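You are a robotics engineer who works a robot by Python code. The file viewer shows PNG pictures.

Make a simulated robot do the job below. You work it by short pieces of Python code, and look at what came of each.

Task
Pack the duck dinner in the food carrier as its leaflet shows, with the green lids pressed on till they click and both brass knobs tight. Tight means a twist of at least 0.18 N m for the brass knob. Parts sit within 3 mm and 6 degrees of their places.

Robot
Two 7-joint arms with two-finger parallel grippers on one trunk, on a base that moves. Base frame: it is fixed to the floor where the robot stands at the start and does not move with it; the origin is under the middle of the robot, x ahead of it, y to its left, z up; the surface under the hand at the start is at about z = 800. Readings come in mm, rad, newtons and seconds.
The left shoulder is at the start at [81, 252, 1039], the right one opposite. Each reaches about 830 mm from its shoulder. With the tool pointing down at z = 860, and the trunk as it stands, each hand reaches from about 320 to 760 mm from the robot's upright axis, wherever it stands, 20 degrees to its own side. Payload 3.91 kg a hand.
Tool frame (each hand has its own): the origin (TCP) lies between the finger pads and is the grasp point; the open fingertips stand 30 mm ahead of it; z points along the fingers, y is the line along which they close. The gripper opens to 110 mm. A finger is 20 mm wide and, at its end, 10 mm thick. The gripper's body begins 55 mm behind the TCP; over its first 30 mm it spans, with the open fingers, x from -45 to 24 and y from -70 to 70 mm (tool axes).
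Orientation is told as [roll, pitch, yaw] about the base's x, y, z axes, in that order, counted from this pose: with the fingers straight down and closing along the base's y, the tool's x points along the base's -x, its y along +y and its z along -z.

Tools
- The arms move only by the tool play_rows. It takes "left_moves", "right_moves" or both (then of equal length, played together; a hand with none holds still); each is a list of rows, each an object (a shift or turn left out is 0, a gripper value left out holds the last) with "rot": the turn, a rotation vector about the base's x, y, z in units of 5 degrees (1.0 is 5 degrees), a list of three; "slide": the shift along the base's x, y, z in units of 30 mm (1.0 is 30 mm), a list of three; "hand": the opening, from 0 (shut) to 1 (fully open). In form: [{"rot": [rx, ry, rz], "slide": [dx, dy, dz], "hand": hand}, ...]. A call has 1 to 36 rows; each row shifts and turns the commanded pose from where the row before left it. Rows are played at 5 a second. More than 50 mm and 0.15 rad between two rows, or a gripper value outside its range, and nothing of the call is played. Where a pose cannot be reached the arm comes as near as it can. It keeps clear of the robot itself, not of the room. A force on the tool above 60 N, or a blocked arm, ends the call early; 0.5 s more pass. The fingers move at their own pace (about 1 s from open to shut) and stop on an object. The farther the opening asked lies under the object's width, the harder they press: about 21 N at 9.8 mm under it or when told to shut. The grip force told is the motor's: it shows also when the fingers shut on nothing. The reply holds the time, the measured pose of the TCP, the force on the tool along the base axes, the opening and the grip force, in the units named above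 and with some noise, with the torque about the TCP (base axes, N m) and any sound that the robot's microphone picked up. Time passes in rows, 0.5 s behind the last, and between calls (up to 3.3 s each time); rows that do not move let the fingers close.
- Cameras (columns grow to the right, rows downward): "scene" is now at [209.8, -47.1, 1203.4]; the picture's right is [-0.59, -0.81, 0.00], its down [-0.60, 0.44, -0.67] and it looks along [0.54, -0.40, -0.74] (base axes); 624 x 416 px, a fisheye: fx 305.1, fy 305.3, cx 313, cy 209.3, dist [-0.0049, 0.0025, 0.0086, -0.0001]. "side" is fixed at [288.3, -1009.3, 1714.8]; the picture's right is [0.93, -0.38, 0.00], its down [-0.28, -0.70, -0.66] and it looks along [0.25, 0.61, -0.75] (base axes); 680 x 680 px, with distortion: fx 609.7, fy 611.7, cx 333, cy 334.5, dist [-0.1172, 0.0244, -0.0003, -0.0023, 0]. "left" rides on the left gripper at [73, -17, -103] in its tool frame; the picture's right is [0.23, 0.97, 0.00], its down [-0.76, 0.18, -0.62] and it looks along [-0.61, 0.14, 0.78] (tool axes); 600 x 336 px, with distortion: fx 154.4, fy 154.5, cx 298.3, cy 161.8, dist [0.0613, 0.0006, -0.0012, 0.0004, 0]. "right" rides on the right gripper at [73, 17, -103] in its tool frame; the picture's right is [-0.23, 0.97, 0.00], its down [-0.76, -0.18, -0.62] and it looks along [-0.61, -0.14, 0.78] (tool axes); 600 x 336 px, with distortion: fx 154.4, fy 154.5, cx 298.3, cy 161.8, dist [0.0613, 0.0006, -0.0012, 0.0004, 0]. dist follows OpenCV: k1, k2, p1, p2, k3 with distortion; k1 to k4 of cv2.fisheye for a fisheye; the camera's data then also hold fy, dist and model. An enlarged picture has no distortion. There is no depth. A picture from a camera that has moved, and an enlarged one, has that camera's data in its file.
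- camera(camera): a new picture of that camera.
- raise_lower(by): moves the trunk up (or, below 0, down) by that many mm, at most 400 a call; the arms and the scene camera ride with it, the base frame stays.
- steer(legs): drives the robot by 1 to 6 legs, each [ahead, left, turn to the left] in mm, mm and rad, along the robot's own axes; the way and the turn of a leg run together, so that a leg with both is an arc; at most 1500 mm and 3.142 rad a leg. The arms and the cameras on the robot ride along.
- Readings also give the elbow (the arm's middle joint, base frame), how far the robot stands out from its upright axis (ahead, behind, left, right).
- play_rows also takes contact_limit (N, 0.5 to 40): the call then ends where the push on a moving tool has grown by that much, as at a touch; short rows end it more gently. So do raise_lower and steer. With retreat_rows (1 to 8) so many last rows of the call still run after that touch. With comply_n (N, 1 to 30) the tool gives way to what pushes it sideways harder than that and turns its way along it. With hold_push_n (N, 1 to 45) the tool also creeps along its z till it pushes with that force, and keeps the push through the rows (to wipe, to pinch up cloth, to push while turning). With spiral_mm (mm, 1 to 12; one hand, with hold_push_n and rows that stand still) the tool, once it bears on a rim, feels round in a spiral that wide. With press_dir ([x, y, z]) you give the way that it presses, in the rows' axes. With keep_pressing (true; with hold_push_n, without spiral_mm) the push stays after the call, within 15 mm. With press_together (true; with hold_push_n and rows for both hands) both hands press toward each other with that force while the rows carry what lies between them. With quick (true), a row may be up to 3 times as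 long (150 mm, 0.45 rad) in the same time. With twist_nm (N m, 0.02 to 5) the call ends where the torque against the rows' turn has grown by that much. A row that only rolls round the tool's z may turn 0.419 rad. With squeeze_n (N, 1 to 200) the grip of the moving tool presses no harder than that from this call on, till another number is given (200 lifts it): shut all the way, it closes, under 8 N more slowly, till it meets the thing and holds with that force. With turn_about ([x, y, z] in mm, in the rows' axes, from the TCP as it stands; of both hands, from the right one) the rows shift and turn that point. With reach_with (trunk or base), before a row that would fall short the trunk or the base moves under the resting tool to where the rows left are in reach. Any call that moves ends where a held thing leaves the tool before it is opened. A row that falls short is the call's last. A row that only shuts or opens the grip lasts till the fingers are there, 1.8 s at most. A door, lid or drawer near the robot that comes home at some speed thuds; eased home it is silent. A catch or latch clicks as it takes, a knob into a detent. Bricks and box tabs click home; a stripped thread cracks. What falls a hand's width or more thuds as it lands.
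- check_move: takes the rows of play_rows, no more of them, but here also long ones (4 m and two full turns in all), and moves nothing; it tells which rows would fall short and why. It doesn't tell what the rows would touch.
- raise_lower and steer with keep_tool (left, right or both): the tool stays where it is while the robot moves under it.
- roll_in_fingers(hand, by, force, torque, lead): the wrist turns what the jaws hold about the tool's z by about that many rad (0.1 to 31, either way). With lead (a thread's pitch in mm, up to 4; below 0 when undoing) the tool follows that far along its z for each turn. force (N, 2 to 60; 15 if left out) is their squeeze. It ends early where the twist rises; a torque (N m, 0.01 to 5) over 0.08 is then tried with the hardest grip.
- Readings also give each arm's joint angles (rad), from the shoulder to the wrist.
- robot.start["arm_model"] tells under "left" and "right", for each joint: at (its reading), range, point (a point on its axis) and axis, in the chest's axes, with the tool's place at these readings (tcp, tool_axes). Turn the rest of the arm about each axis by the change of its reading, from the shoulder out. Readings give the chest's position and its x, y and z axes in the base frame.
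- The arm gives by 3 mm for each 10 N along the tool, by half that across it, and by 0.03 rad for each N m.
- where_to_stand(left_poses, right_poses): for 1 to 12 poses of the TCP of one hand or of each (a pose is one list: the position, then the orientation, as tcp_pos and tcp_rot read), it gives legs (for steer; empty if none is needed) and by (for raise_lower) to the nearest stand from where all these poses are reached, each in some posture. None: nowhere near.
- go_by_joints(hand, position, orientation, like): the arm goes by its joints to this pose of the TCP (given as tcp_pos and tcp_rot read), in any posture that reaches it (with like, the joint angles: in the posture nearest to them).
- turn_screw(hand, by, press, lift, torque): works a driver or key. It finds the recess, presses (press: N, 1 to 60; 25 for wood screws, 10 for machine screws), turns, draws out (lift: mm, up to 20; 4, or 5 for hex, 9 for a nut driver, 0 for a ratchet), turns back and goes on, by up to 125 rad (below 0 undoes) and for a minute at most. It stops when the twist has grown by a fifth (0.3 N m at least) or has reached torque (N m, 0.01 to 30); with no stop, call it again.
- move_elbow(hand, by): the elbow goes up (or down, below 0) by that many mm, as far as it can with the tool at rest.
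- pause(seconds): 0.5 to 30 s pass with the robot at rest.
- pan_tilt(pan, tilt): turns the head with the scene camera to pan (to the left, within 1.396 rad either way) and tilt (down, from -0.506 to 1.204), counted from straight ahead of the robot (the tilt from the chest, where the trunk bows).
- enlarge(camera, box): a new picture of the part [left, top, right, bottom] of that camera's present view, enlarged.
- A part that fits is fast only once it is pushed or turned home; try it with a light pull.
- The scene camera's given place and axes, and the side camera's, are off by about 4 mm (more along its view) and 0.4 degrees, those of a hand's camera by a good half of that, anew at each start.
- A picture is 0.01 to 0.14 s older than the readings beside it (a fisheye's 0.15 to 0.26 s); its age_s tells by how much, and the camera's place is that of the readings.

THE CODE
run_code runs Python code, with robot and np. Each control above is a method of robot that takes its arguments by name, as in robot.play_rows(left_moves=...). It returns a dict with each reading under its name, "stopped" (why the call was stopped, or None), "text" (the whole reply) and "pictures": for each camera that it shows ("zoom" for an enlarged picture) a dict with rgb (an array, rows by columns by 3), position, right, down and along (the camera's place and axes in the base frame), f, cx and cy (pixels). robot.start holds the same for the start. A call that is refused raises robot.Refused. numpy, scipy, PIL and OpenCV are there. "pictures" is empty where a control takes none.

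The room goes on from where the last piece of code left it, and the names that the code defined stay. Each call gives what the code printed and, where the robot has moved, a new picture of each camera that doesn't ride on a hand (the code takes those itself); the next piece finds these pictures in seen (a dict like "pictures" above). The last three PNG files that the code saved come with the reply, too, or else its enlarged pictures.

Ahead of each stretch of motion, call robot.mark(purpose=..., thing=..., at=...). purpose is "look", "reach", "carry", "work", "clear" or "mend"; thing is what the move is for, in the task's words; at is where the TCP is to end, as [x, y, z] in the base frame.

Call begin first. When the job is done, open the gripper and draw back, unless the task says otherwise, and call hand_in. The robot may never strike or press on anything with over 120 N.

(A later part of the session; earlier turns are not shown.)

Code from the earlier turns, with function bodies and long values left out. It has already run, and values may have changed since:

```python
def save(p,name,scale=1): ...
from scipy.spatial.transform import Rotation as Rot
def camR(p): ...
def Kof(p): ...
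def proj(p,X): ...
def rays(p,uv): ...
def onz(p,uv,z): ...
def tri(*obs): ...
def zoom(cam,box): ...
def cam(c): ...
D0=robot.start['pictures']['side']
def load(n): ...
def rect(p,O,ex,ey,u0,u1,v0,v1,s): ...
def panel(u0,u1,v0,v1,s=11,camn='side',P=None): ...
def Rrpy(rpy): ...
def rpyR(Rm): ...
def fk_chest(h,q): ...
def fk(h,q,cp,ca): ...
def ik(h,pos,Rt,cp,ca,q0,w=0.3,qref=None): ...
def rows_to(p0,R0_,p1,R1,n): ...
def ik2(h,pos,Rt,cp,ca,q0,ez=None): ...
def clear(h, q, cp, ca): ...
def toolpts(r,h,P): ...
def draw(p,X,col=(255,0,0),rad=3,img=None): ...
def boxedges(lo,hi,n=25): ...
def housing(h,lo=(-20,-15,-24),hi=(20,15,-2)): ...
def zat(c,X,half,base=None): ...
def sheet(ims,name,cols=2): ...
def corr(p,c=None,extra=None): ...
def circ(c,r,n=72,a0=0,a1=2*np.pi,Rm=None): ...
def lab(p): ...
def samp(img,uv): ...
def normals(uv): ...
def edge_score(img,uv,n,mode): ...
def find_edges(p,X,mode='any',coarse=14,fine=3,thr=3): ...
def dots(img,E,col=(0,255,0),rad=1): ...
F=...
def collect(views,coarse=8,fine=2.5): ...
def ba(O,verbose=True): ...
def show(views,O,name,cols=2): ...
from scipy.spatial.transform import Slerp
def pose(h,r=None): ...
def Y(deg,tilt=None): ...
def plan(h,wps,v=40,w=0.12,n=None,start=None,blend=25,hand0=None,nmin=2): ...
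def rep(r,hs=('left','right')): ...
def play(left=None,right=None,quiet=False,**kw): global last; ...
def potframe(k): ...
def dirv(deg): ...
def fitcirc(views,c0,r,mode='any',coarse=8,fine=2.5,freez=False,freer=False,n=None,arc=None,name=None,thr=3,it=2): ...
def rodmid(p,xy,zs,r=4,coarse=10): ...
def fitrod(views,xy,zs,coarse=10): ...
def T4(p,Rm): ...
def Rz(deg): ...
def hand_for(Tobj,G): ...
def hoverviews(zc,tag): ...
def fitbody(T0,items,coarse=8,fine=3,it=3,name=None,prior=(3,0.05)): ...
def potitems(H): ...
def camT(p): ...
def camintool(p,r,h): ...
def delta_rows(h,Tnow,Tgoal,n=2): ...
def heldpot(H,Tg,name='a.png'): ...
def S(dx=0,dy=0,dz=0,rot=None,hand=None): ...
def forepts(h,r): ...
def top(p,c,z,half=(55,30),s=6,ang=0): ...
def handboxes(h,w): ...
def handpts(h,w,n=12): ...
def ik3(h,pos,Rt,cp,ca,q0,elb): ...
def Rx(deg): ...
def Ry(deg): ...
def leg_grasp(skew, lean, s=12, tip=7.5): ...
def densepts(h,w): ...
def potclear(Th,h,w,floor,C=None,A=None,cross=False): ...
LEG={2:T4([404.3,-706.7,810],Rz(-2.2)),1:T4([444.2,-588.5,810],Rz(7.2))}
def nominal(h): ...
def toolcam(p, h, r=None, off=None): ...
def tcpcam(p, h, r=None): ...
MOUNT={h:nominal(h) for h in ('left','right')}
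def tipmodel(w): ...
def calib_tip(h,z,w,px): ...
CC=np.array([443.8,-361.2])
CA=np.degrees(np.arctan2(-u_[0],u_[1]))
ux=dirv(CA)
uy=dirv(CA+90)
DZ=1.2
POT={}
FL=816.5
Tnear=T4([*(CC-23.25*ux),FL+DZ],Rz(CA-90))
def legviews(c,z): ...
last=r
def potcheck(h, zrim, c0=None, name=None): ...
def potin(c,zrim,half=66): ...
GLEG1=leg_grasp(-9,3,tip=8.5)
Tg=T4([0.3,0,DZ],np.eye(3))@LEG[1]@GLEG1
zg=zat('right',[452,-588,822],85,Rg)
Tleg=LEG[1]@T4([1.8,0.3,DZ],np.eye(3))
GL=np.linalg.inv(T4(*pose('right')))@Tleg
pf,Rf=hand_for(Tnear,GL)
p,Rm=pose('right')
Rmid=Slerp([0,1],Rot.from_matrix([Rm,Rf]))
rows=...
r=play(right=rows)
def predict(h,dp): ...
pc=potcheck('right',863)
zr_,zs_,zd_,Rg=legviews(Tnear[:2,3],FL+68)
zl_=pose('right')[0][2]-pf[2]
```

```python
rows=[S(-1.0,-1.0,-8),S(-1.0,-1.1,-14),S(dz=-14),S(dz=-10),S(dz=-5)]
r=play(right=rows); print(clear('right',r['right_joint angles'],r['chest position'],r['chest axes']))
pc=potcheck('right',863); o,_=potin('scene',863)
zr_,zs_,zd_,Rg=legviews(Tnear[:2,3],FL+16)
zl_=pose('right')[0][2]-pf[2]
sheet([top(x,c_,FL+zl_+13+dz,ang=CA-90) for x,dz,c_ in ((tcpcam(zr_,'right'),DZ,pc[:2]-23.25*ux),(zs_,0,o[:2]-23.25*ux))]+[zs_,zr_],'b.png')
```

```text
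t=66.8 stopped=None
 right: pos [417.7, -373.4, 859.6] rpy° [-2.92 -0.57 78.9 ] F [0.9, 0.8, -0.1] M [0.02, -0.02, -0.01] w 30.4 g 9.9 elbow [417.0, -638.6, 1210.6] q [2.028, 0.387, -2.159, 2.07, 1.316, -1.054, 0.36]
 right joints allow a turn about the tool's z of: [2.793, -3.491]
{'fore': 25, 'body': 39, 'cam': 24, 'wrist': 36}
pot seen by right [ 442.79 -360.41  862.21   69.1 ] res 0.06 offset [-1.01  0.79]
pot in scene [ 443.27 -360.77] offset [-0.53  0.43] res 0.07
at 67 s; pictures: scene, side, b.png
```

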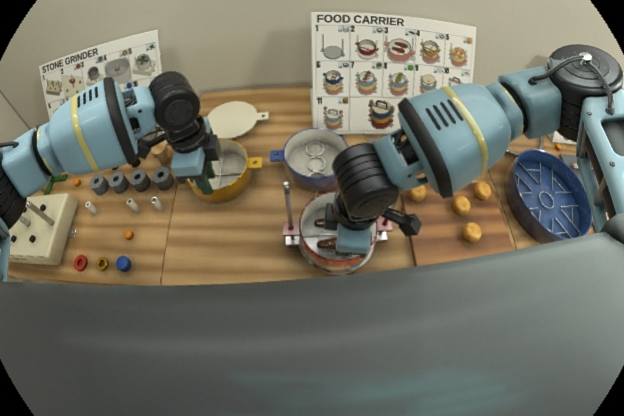

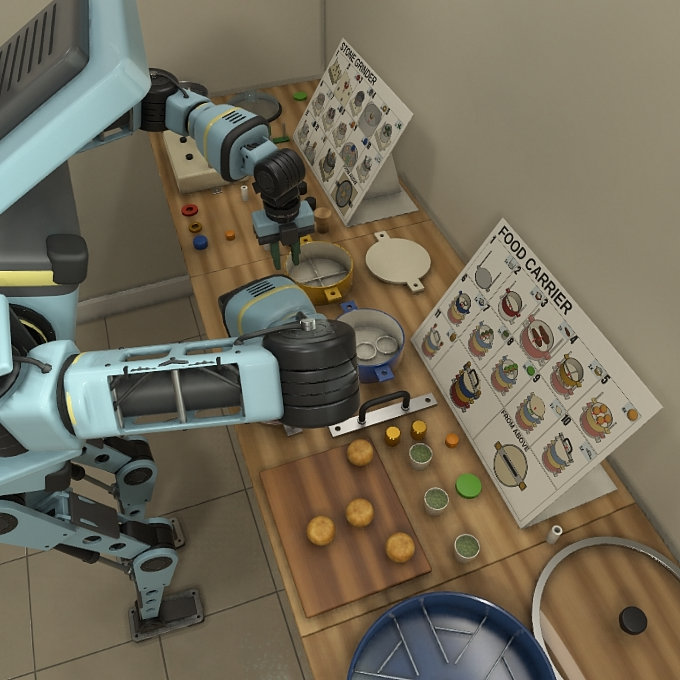

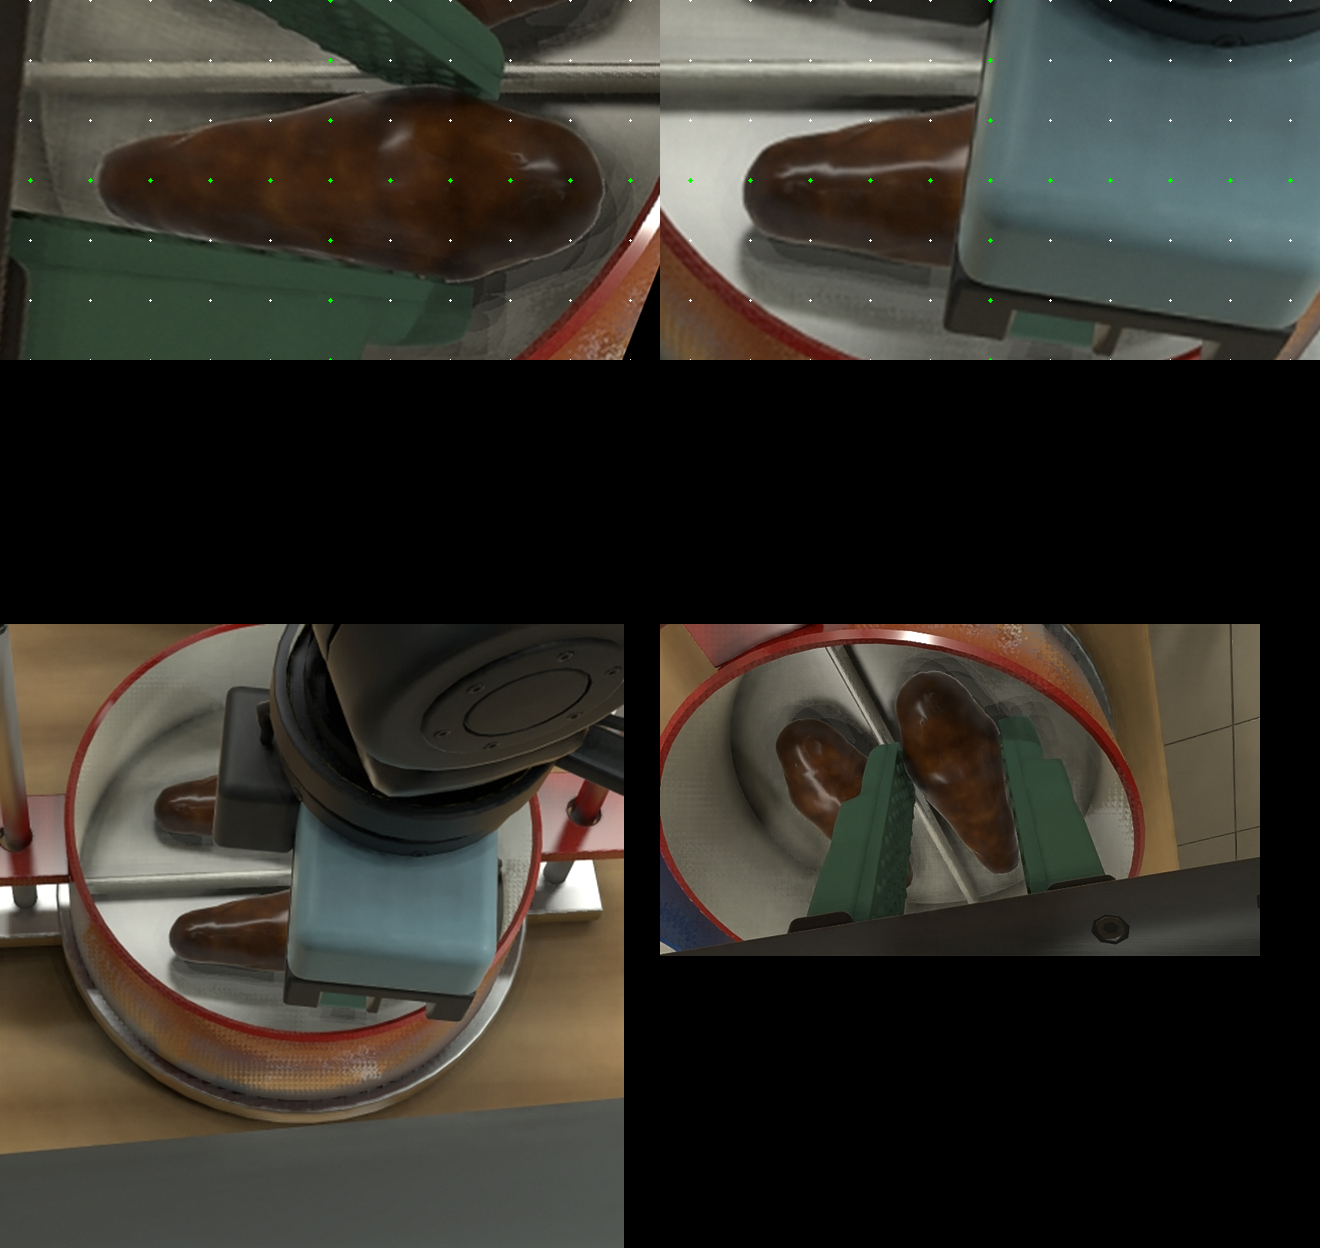

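```python
r=play(right=[S(0.4,1.0,-1.5),S(dz=-1.5),S(dz=-1.2),S(dz=-1),S(dz=-1),S(dz=-1),S(dz=-1)],contact_limit=2.8)
pc=potcheck('right',863); o,_=potin('scene',863)
zr_,zs_,zd_,Rg=legviews(Tnear[:2,3],FL+13)
sheet([top(x,c_,z_,ang=CA-90) for x,z_,c_ in ((tcpcam(zr_,'right'),pc[2]-46.5+12,pc[:2]-23.25*ux),(zs_,FL+12,o[:2]-23.25*ux))],'b.png')
```

```text
t=68.5 stopped=None
 right: pos [417.6, -374.9, 853.8] rpy° [-2.92 -0.57 78.9 ] F [0.0, -0.3, 0.7] M [0.01, 0.01, 0.03] w 30.4 g 9.4 elbow [413.7, -638.4, 1203.1] q [2.014, 0.387, -2.164, 2.061, 1.299, -1.049, 0.363]
 right joints allow a turn about the tool's z of: [2.793, -3.491]
pot seen by right [ 442.67 -360.8   863.12   69.1 ] res 0.06 offset [-1.13  0.4 ]
pot in scene [ 443.15 -360.85] offset [-0.65  0.35] res 0.09
at 69 s; pictures: scene, side, b.png
```

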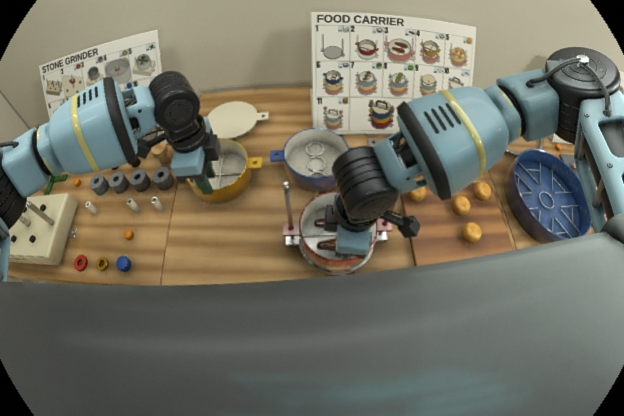

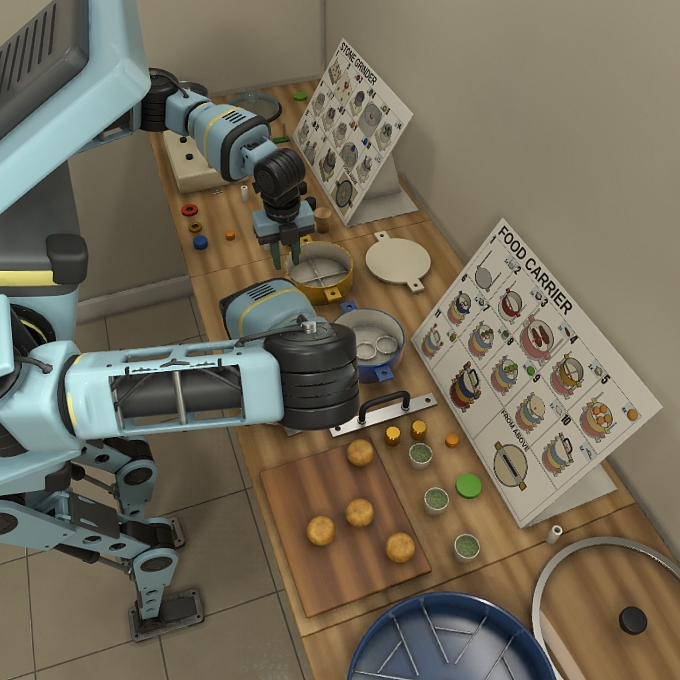

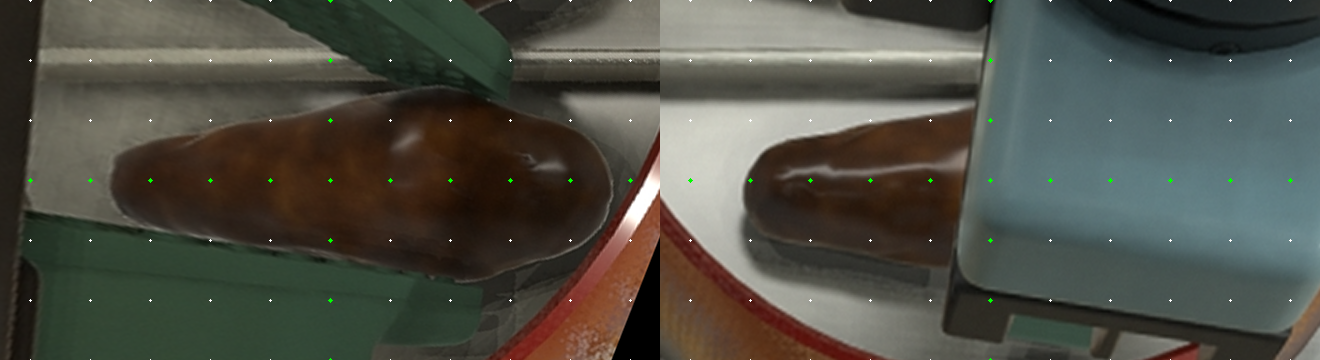

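```python
r=play(right=[S(0.2,1.6,-0.2),S(dz=-0.6),S(dz=-0.6)],contact_limit=2.8)
pc=potcheck('right',863); o,_=potin('scene',863)
zr_,zs_,zd_,Rg=legviews(Tnear[:2,3],FL+13)
sheet([top(x,c_,z_,ang=CA-90) for x,z_,c_ in ((tcpcam(zr_,'right'),pc[2]-46.5+12,pc[:2]-23.25*ux),(zs_,FL+12,o[:2]-23.25*ux))],'b.png')
```

```text
t=69.5 stopped=stopped in row 2 (right hand): the force on the tool changed by as much as was asked; the commanded pose now lies on the row's line, as far along as the tool got
 right: pos [418.3, -373.5, 853.4] rpy° [-2.92 -0.57 78.9 ] F [0.6, -0.9, 0.9] M [-0.02, -0.01, 0.02] w 30.4 g 10.1 elbow [414.5, -637.8, 1205.6] q [2.012, 0.384, -2.162, 2.058, 1.302, -1.051, 0.363]
 right joints allow a turn about the tool's z of: [2.793, -3.491]
 stopped in row 2 (right hand): the force on the tool changed by as much as was asked; the commanded pose now lies on the row's line, as far along as the tool got
pot seen by right [ 443.18 -360.84  862.73   69.1 ] res 0.05 offset [-0.62  0.36]
pot in scene [ 443.16 -360.84] offset [-0.64  0.36] res 0.1
at 69 s; pictures: scene, side, b.png
```

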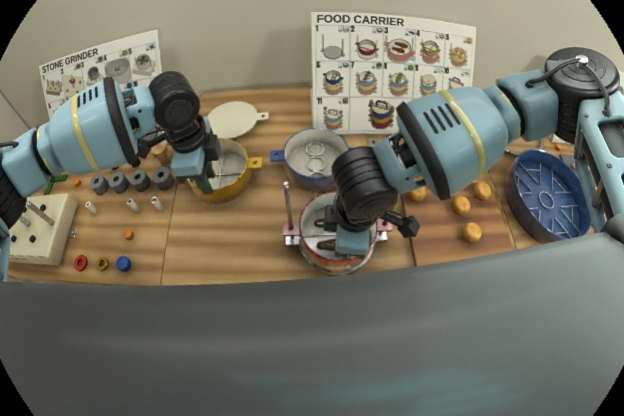

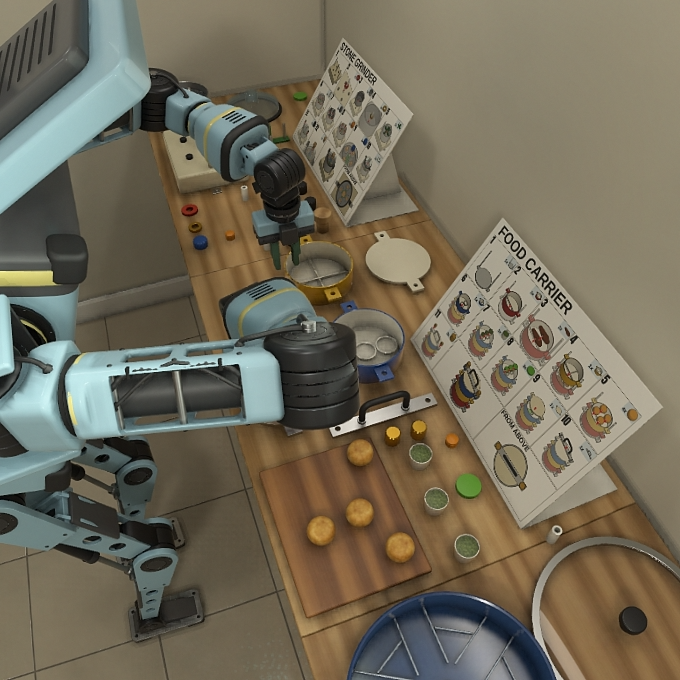

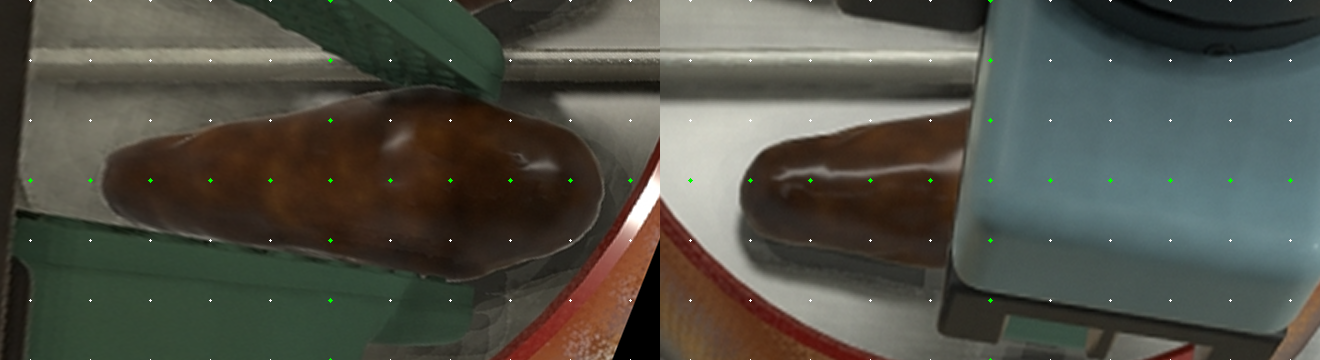

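```python
FLY=816.5+52.4; PH=18.0
PT={k:CC+27.7*(a*ux+b*uy) for k,(a,b) in dict(FL=(1,1),FR=(1,-1),NL=(-1,1),NR=(-1,-1)).items()}
def pot_hand(xy,floor,yaw,lean,depth=7.5):
    Rm=Y(yaw)@Ry(lean); c=np.r_[xy,floor+PH]; return T4(c+Rm[:,2]*(depth-30),Rm)
PTS48=densepts('right',48.5)
def others(Th,key):
    X=PTS48['fingers']@Th[:3,:3].T+Th[:3,3]
    return round(min(np.min(np.linalg.norm((X-np.r_[PT[k],FLY+PH])/[1,1,0.85],axis=1)) for k in PT if k!=key)-22.5,1)
for key in PT:
    res_=[]
    for yaw in range(-60,260,5):
        for lean in (-10,-5,0,5,10):
            Th=pot_hand(PT[key],FLY,yaw,lean); c_=potclear(Th,'right',48.5,FLY,cross=True); o_=others(Th,key)
            sc=min(c_['wall']*2,o_*2,c_['body_rod'],c_['cam_rod'],c_['ring_rod'],c_['fingers_rod'])
            res_.append((sc,yaw,lean,c_['wall'],o_,c_['body_rod'],c_['cam_rod'],c_['ring_rod'],c_['over_div']))
    print(key)
    for l in (0,None):
        rr_=sorted([x for x in res_ if l is None or x[2]==0],reverse=True)[:5]
        for x in rr_: print('   ',[float(v) if v is not None else None for v in x])
```

```text
FL
    [2.8, 230.0, 0.0, 1.4, 3.3, 2.8, 57.0, 28.0, 3.5]
    [2.8, 50.0, 0.0, 1.4, 3.3, 2.8, 53.7, 28.0, 3.5]
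    [2.4, 215.0, 0.0, 1.2, 3.0, 2.5, 65.6, 27.9, 3.5]
    [2.4, 35.0, 0.0, 1.2, 3.0, 2.5, 66.4, 27.9, 3.5]
    [1.1, 220.0, 0.0, 3.2, 5.6, 1.1, 62.8, 27.9, 3.5]
    [10.8, 225.0, 10.0, 6.1, 5.4, 11.7, 61.5, 38.7, 1.9]
    [10.8, 45.0, -10.0, 6.1, 5.4, 11.7, 56.0, 38.7, 1.9]
    [7.2, 220.0, 10.0, 5.9, 5.1, 7.2, 62.5, 37.1, 1.9]
    [7.2, 40.0, -10.0, 5.9, 5.1, 7.2, 64.0, 37.1, 1.9]
    [5.8, 230.0, 10.0, 4.0, 2.9, 16.5, 60.6, 40.2, 1.9]
FR
    [2.8, 140.0, 0.0, 1.4, 3.3, 3.0, 51.1, 28.6, 3.5]
    [2.8, -40.0, 0.0, 1.4, 3.3, 3.0, 36.5, 28.6, 3.5]
    [2.4, 125.0, 0.0, 1.2, 3.0, 3.9, 41.6, 28.6, 3.5]
    [2.4, -55.0, 0.0, 1.2, 3.0, 3.9, 25.4, 28.6, 3.5]
    [1.5, 135.0, 0.0, 3.4, 5.8, 1.5, 48.0, 28.6, 3.5]
    [10.2, 130.0, 10.0, 5.9, 5.1, 12.8, 40.9, 39.5, 1.9]
    [10.2, -50.0, -10.0, 5.9, 5.1, 12.8, 15.9, 39.5, 1.9]
    [8.4, 135.0, 10.0, 6.1, 5.4, 8.4, 44.7, 38.0, 1.9]
    [8.4, -45.0, -10.0, 6.1, 5.4, 8.4, 25.5, 38.0, 1.9]
    [6.1, 130.0, 5.0, 4.5, 5.5, 6.1, 44.0, 33.5, 2.7]
NL
    [2.6, 140.0, 0.0, 1.4, 3.3, 2.6, 37.0, 28.1, 3.5]
    [2.6, -40.0, 0.0, 1.4, 3.3, 2.6, 51.1, 28.1, 3.5]
    [2.4, 125.0, 0.0, 1.2, 3.0, 3.0, 26.1, 28.2, 3.5]
    [2.4, -55.0, 0.0, 1.2, 3.0, 3.0, 41.6, 28.2, 3.5]
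    [1.2, 135.0, 0.0, 3.4, 5.8, 1.2, 31.6, 28.1, 3.5]
    [10.2, 130.0, -10.0, 5.9, 5.1, 12.0, 16.0, 38.9, 1.9]
    [10.2, -50.0, 10.0, 5.9, 5.1, 12.0, 41.1, 38.9, 1.9]
    [7.5, 135.0, -10.0, 6.1, 5.4, 7.5, 25.6, 37.3, 1.9]
    [7.5, -45.0, 10.0, 6.1, 5.4, 7.5, 44.8, 37.3, 1.9]
    [5.2, 130.0, -5.0, 4.5, 5.5, 5.2, 18.9, 32.9, 2.7]
NR
    [2.8, 230.0, 0.0, 1.4, 3.3, 3.3, 52.9, 28.8, 3.5]
    [2.8, 50.0, 0.0, 1.4, 3.3, 3.3, 57.7, 28.8, 3.5]
    [2.4, 215.0, 0.0, 1.2, 3.0, 3.4, 67.1, 28.7, 3.5]
    [2.4, 35.0, 0.0, 1.2, 3.0, 3.4, 66.3, 28.7, 3.5]
    [1.9, 220.0, 0.0, 3.2, 5.6, 1.9, 67.7, 28.7, 3.5]
    [10.8, 225.0, -10.0, 6.1, 5.4, 12.2, 55.1, 39.4, 1.9]
    [10.8, 45.0, 10.0, 6.1, 5.4, 12.2, 62.3, 39.4, 1.9]
    [7.9, 220.0, -10.0, 5.9, 5.1, 7.9, 63.2, 37.9, 1.9]
    [7.9, 40.0, 10.0, 5.9, 5.1, 7.9, 63.4, 37.9, 1.9]
    [5.8, 230.0, -10.0, 4.0, 2.9, 17.0, 46.9, 41.0, 1.9]
at 69 s; pictures: none, as the robot has not moved
```

```python
POSES={'FR':(130,12),'FL':(45,-12),'NL':(130,-12),'NR':(45,12)}
def pot_pick(k,key,yaw=None):
    y_,l_=POSES[key]; return pot_hand(POT[k][:2],810+DZ,y_ if yaw is None else yaw,l_,7)
Tg=pot_pick(4,'FR'); pre=Tg[:3,3]-Tg[:3,2]*60
p,Rm=pose('right'); Rmid=Slerp([0,1],Rot.from_matrix([Rm,Tg[:3,:3]]))
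rows=[S(0,0,0.3,hand=0.315),S(hand=0.315),S(-0.3,0,6),S(-0.7,0,14)]+plan('right',[(p+[0,0,150],Rm,0.315),(p+[3,-12,200],Rm,0.36),([440,-490,1055],Rmid(0.3).as_matrix(),0.45),([490,-650,990],Rmid(0.85).as_matrix(),0.58),(pre,Tg[:3,:3],0.58)],v=42,w=0.13,blend=20,start=(p+[-1,0,20.3],Rm),hand0=0.315)
print(len(rows),robot.check_move(right_moves=rows)['text'])
robot.mark(purpose='clear',thing='duck leg',at=pre.tolist())
r=play(right=rows)
Sx=seen['scene']; o,zs_=potin('scene',863); o2,zd_=potin('side',863,70)
zs2=zat('scene',[*CC,830],45,Sx); zd2=zat('side',[*CC,830],57,D0)
sheet([top(z_,oo[:2]+s*23.25*ux,FL+11.5,ang=CA-90) for s in (1,-1) for z_,oo in ((zs2,o),(zd2,o2))],'a.png'); sheet([zs_,zd_],'b.png')
print('yellow',fitcirc([zat('side',[619,-118,846],57,D0),zat('scene',[619,-118,846],52,Sx)],F['yel'][:3],69.1,'chroma_out'),fitcirc.med)
```

```text
19 every row is in reach
t=74.0 stopped=None
 right: pos [502.3, -706.3, 912.2] rpy° [ -0.23  12.2  129.95] F [-0.2, 0.5, 0.2] M [0.02, -0.02, 0.01] w 63.4 g 0.0 elbow [238.6, -836.6, 1216.2] q [2.183, 1.203, -2.182, 1.925, 1.297, -1.197, -1.477]
 right joints allow a turn about the tool's z of: [4.538, -1.571]
pot in scene [ 443.42 -360.68] offset [-0.38  0.52] res 0.05
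pot in side [ 443.13 -360.92] offset [-0.67  0.28] res 0.06
yellow [ 619.05 -118.15  850.46   69.1 ] 0.13664072182087494
at 74 s; pictures: scene, side, a.png, b.png
```

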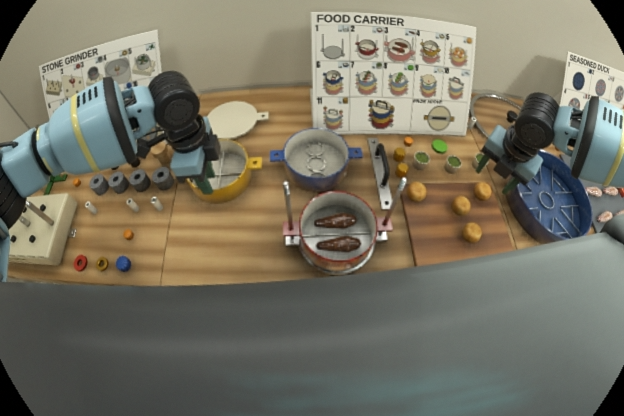

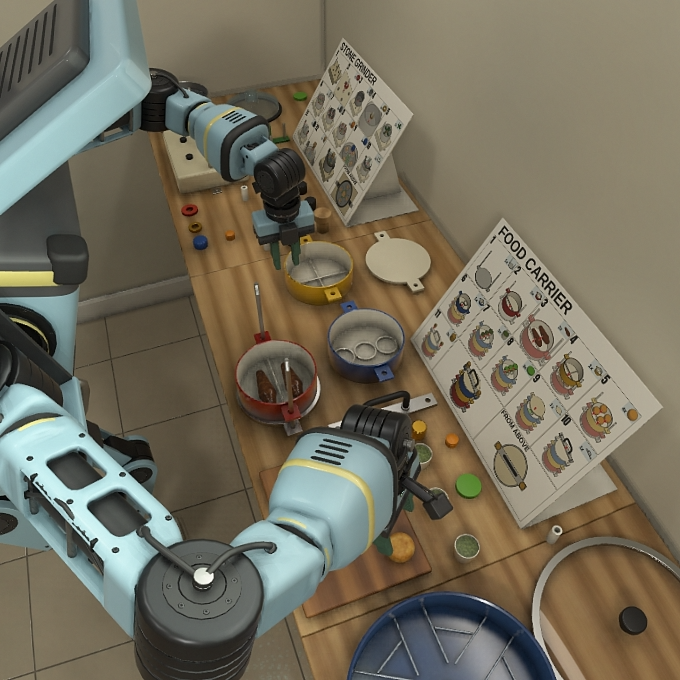

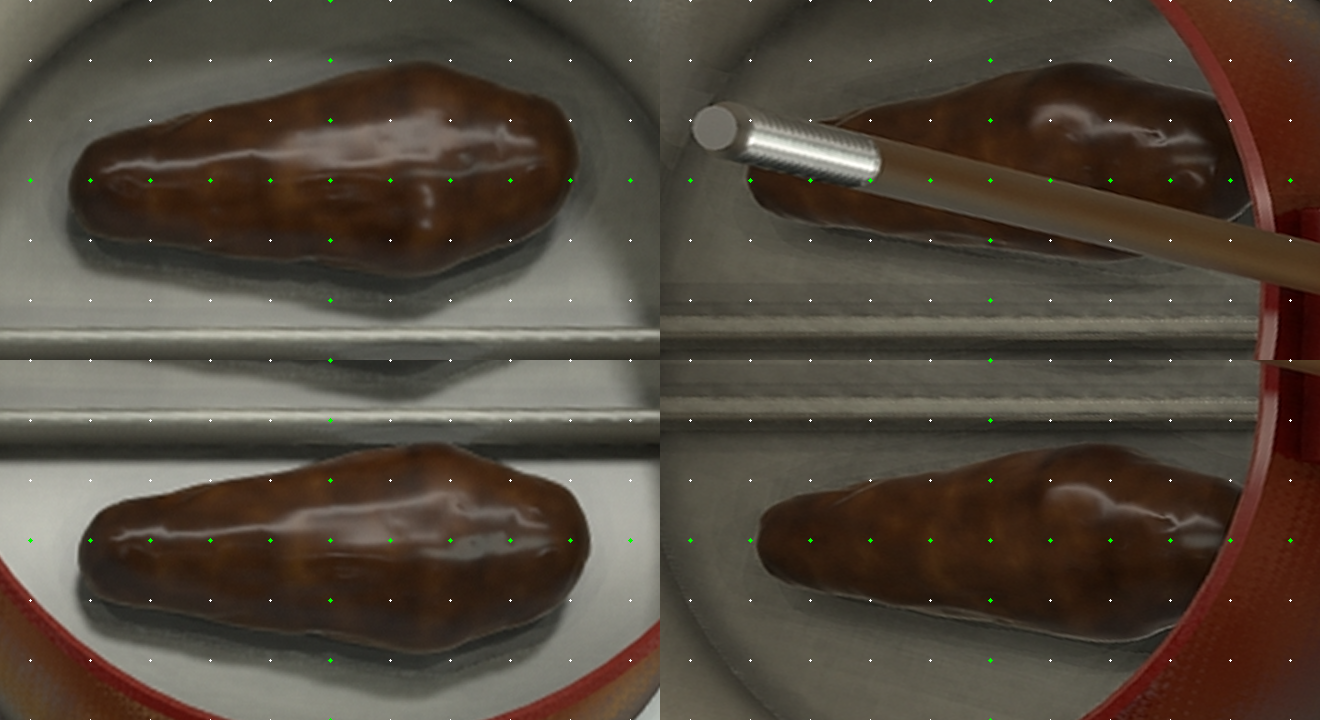

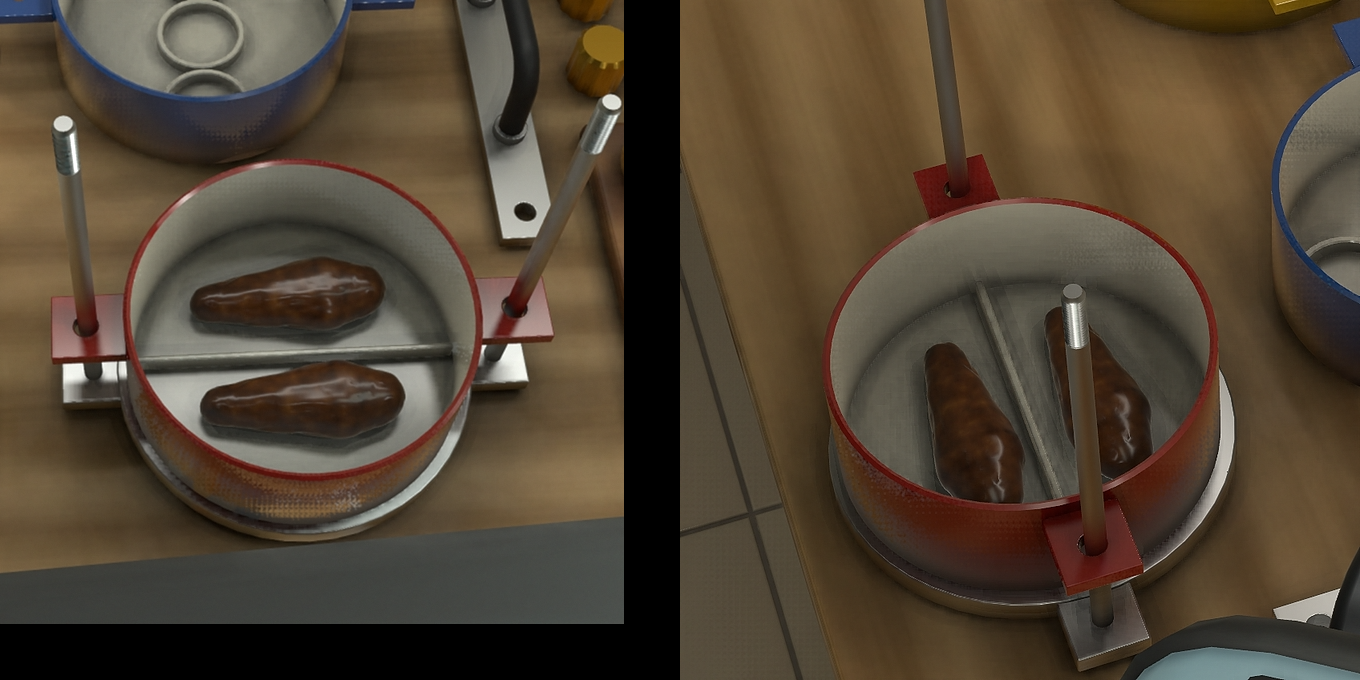

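```python
sheet([top(zs_old,oo[:2]+23.25*ux,FL+11.5,ang=CA-90) for zs_old,oo in ((load(n),o) for n in [])] or [top(zs2,o[:2]+23.25*ux,FL+11.5,ang=CA-90,s=10),top(zd2,o2[:2]+23.25*ux,FL+11.5,ang=CA-90,s=10)],'a.png',1)
qq=dict(zr_); 
t_,M_=MOUNT['right']; pp=np.array([418.3,-373.5,853.4]); Rm_=Rrpy(np.radians([-2.92,-0.57,78.9])); qq['position']=pp+Rm_@t_; qq['right'],qq['down'],qq['along']=M_@Rm_.T; qq['cam']='none'
save(top(qq,pc[:2]+23.25*ux,pc[2]-46.5+11.5,ang=CA-90,s=10),'b.png')
```

```text
at 74 s; pictures: a.png, b.png
```

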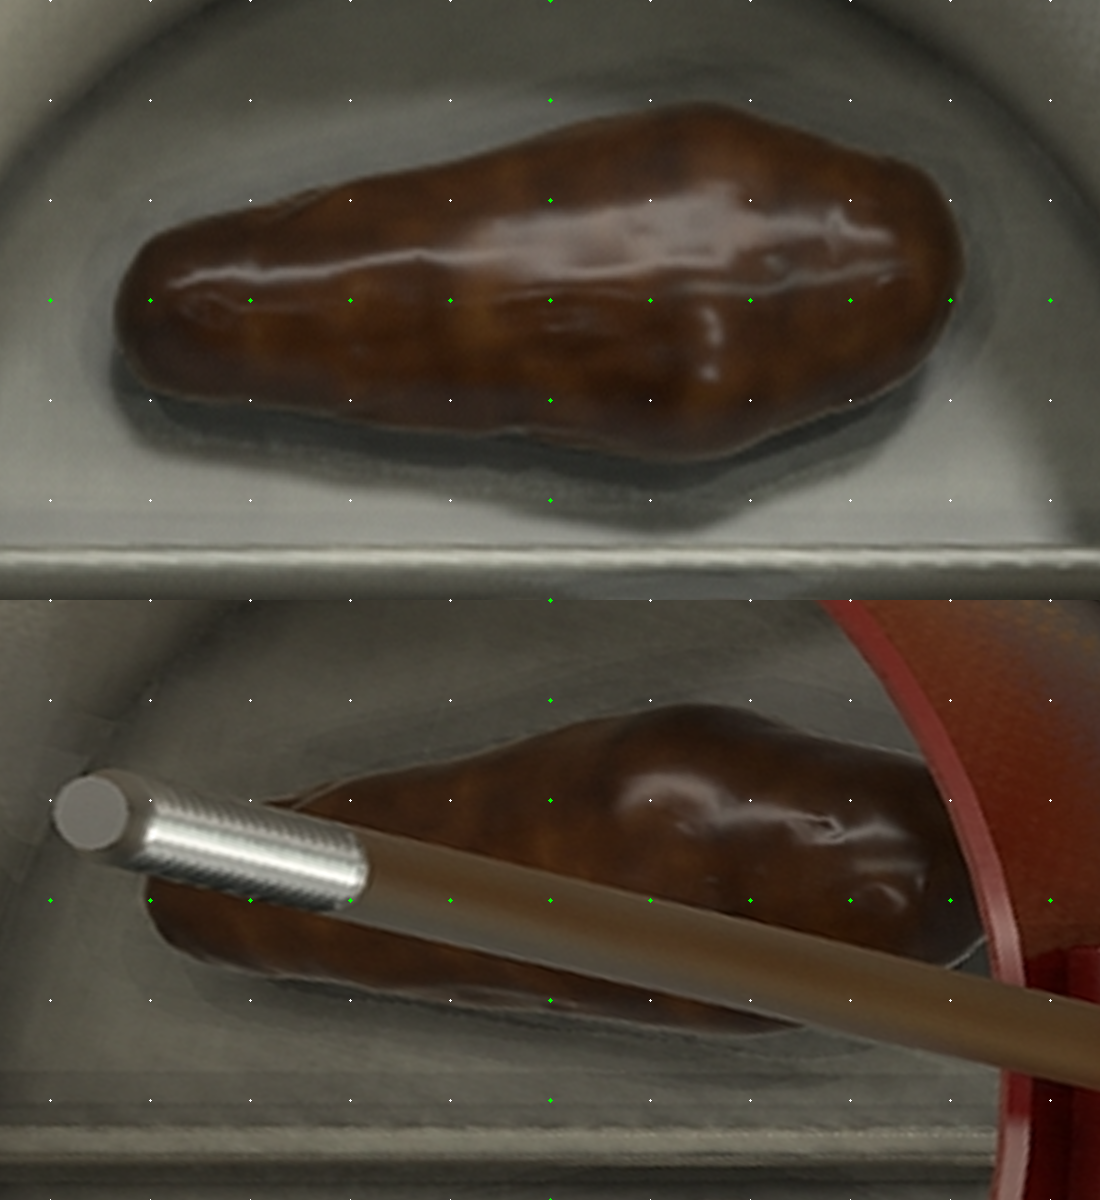

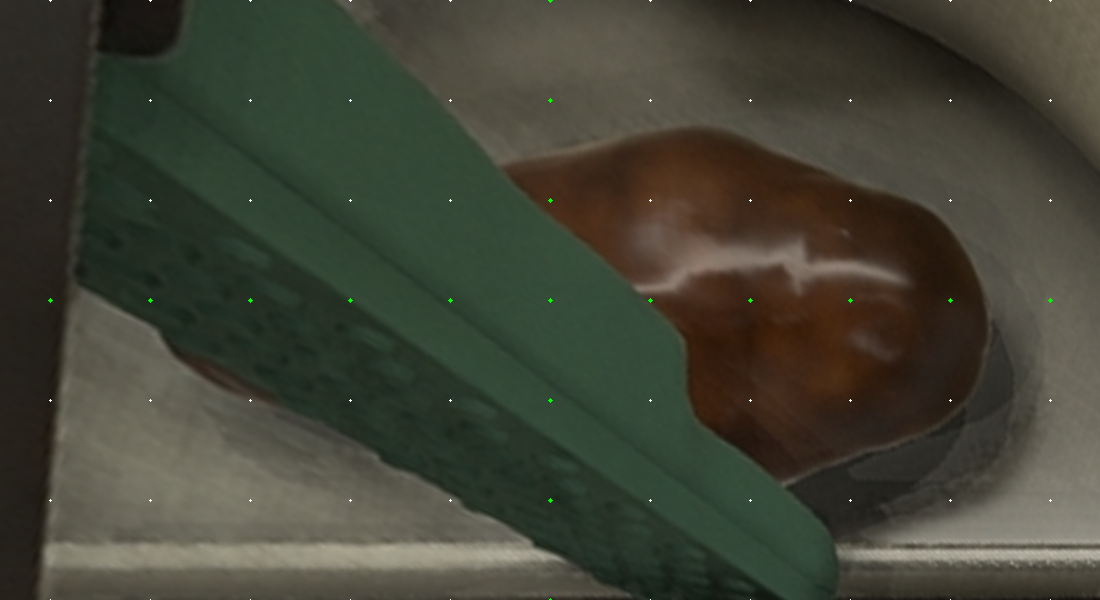

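```python
CC=np.array([443.3,-360.8])
Rn=Rz(CA)@Ry(-6)@Y(180)
tipc=np.r_[CC+53.8*ux,FL+DZ+5]; pn=tipc-30*Rn[:,2]
print(pn,np.degrees(rpyR(Rn)),potclear(T4(pn-[0,0,DZ],Rn),'right',0.5,FL))
p,Rm=pose('right'); Rmid=Slerp([0,1],Rot.from_matrix([Rm,Rn]))
# far side of the right rod: stay over x=510 and come in low
rows=plan('right',[([505,-640,985],Rmid(0.3).as_matrix(),0.35),([505,-480,1050],Rmid(0.85).as_matrix(),0.0),(pn+[-8,-10,175],Rn,0.0),(pn-Rn[:,2]*50,Rn,0.0)],v=42,w=0.13,blend=22)
print(len(rows),robot.check_move(right_moves=rows)['text']); print(p+np.cumsum([x['slide'] for x in rows],0)*30)
```

```text
[ 493.92 -362.8   852.54] [  0.     6.   177.74] {'fingers_rod': np.float64(71.3), 'wall': np.float64(3.4), 'low': np.float64(4.0), 'over_div': None, 'body_rod': np.float64(29.6), 'cam_rod': np.float64(97.3), 'ring_rod': np.float64(40.9)}
14 every row is in reach
[[ 502.74 -695.4   924.16]
 [ 503.72 -671.5   950.41]
 [ 504.74 -643.49  979.22]
 [ 505.   -608.37  997.85]
 [ 505.   -570.88 1013.08]
 [ 505.   -533.38 1028.31]
 [ 504.94 -495.87 1043.33]
 [ 501.   -457.51 1045.29]
 [ 494.06 -418.49 1037.11]
 [ 487.66 -381.96 1026.69]
 [ 486.67 -370.07  994.11]
 [ 487.56 -366.79  953.78]
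 [ 488.34 -363.9   918.39]
 [ 488.7  -362.59  902.26]]
at 74 s; pictures: scene, side
```

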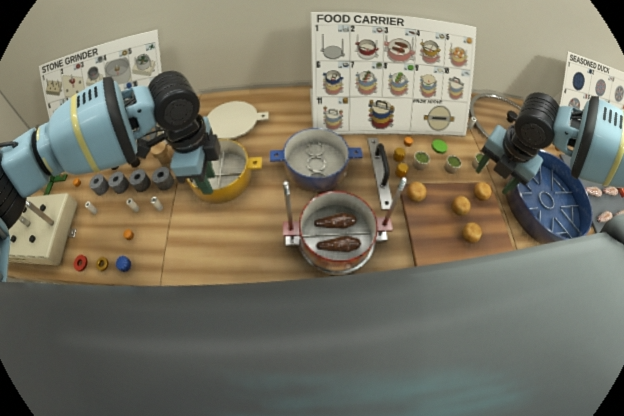

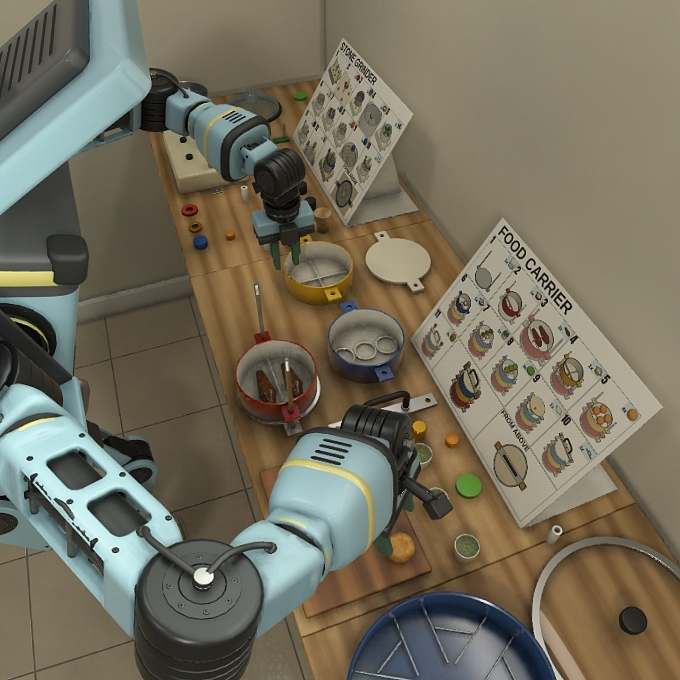

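```python
robot.mark(purpose='mend',thing='duck leg',at=pn.tolist())
r=play(right=rows); print(clear('right',r['right_joint angles'],r['chest position'],r['chest axes'])); predict('right',[5,0,-50])
pc=potcheck('right',863,name='a.png')
```

```text
t=77.2 stopped=None
 right: pos [489.2, -362.3, 899.5] rpy° [  0.     5.9  177.62] F [0.6, 0.4, 0.0] M [-0.01, 0.04, 0.0] w 0.1 g 6.5 elbow [416.0, -638.7, 1213.3] q [2.026, 0.393, -2.016, 1.885, 1.421, -1.154, -1.574]
 right joints allow a turn about the tool's z of: [4.712, -1.396]
{'fore': 50, 'body': 11, 'cam': 82, 'wrist': 66}
predicted elbow [ 418. -628. 1183.] {'fore': 7, 'body': 12, 'cam': 82, 'wrist': 37}
pot seen by right [ 443.61 -360.49  863.12   69.1 ] res 0.08 offset [0.31 0.31]
at 77 s; pictures: scene, side, a.png
```

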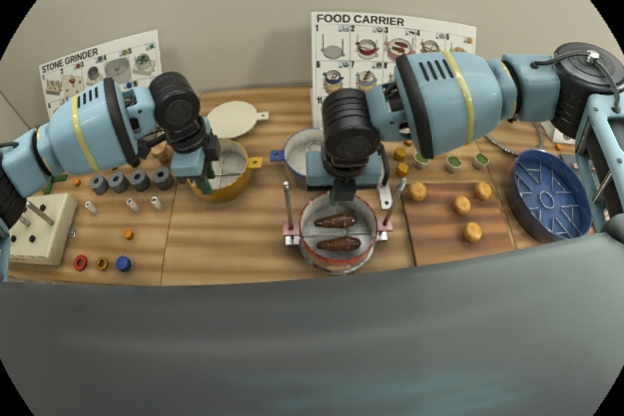

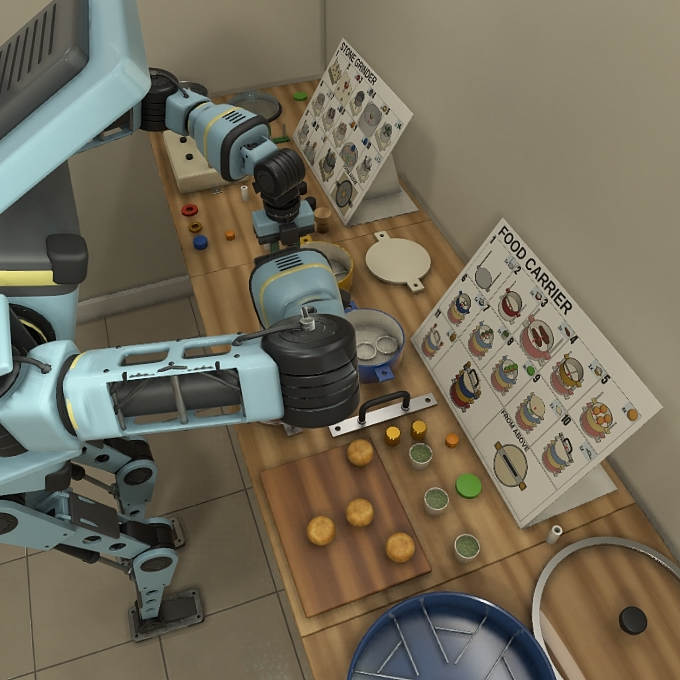

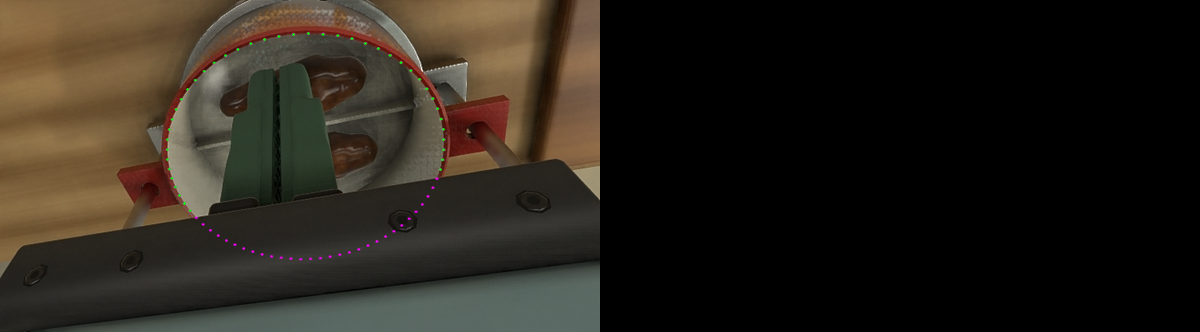

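```python
p,Rm=pose('right'); dlt=pn+[0.3,0.3,0]-p
rows=[S(*(dlt*f)) for f in (0.15,0.25,0.25,0.2,0.15)]
r=play(right=rows,contact_limit=4); print(clear('right',r['right_joint angles'],r['chest position'],r['chest axes']))
def farleg():
    pc=potcheck('right',863); o,_=potin('scene',863)
    zr_,zs_,zd_,Rg=legviews(CC+30*ux,FL+11)
    p,Rm=pose('right'); face=p+Rm@[-10,0,24]; print('finger face u',(face[:2]-pc[:2])@ux,'v',(face[:2]-pc[:2])@uy)
    sheet([top(x,c_,z_,ang=CA-90,s=8) for x,z_,c_ in ((tcpcam(zr_,'right'),pc[2]-46.5+11.5,pc[:2]+23.25*ux),(zs_,FL+11.5,o[:2]+23.25*ux))],'b.png',1)
farleg()
```

```text
t=79.4 stopped=None
 right: pos [493.5, -361.0, 851.7] rpy° [  0.29   5.67 177.56] F [0.4, -0.2, 0.0] M [0.01, 0.0, 0.03] w 0.1 g 16.1 elbow [415.1, -627.1, 1181.6] q [1.932, 0.361, -2.051, 1.806, 1.344, -1.107, -1.578]
 right joints allow a turn about the tool's z of: [5.236, -1.396]
{'fore': 8, 'body': 10, 'cam': 83, 'wrist': 37}
pot seen by right [ 443.7  -360.22  863.22   69.1 ] res 0.06 offset [0.4  0.58]
pot in scene [ 443.51 -360.9 ] offset [ 0.21 -0.1 ] res 0.06
finger face u 42.21278766783449 v 1.090123181865815
at 79 s; pictures: scene, side, b.png
```

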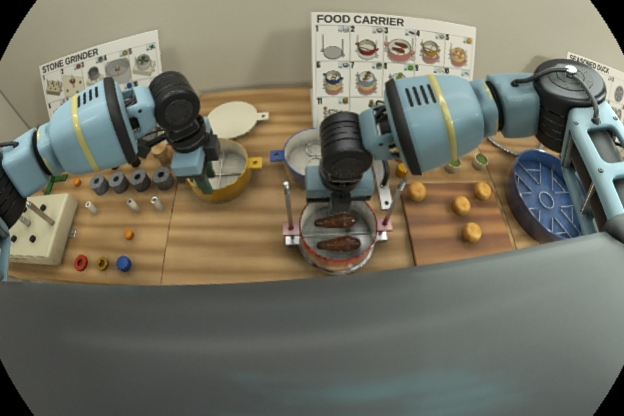

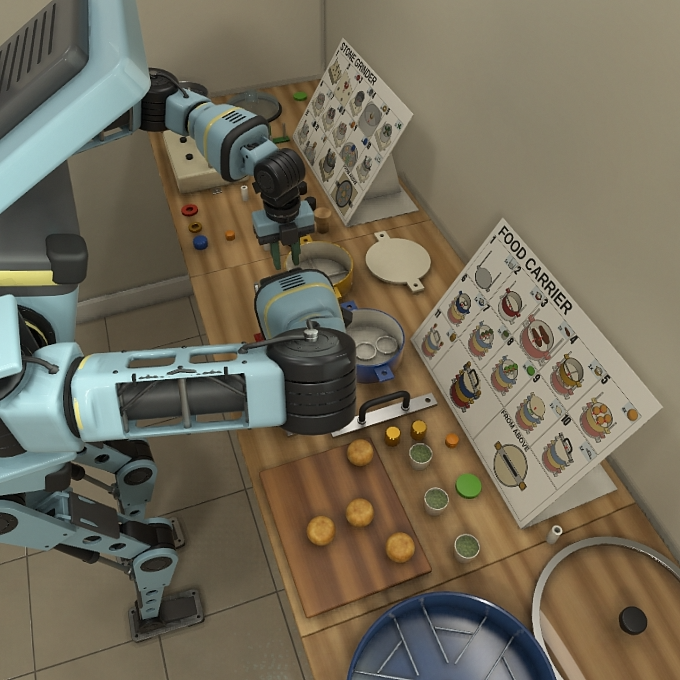

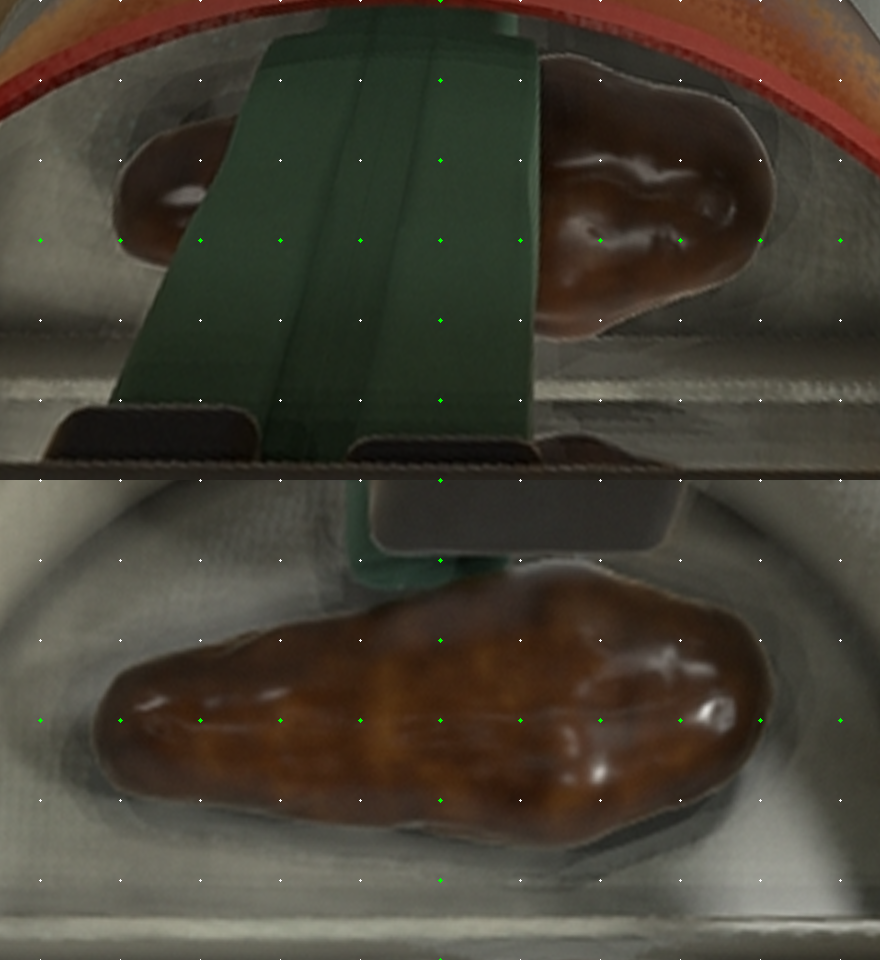

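```python
r=play(right=[S(*(-1.4*ux),0),S(*(-1.4*ux),0),S(*(-1.2*ux),0)])
farleg()
```

```text
t=80.5 stopped=None
 right: pos [489.5, -360.5, 852.4] rpy° [  0.17   5.79 177.56] F [0.3, -0.6, -0.1] M [-0.01, -0.02, -0.01] w 0.1 g 15.5 elbow [418.8, -628.0, 1183.4] q [1.934, 0.363, -2.051, 1.822, 1.337, -1.11, -1.562]
 right joints allow a turn about the tool's z of: [5.236, -1.396]
pot seen by right [ 443.8  -360.4   863.21   69.1 ] res 0.06 offset [0.5 0.4]
pot in scene [ 443.51 -360.81] offset [ 0.21 -0.01] res 0.06
finger face u 38.13637151382707 v 1.6502905535228838
at 81 s; pictures: scene, side, b.png
```

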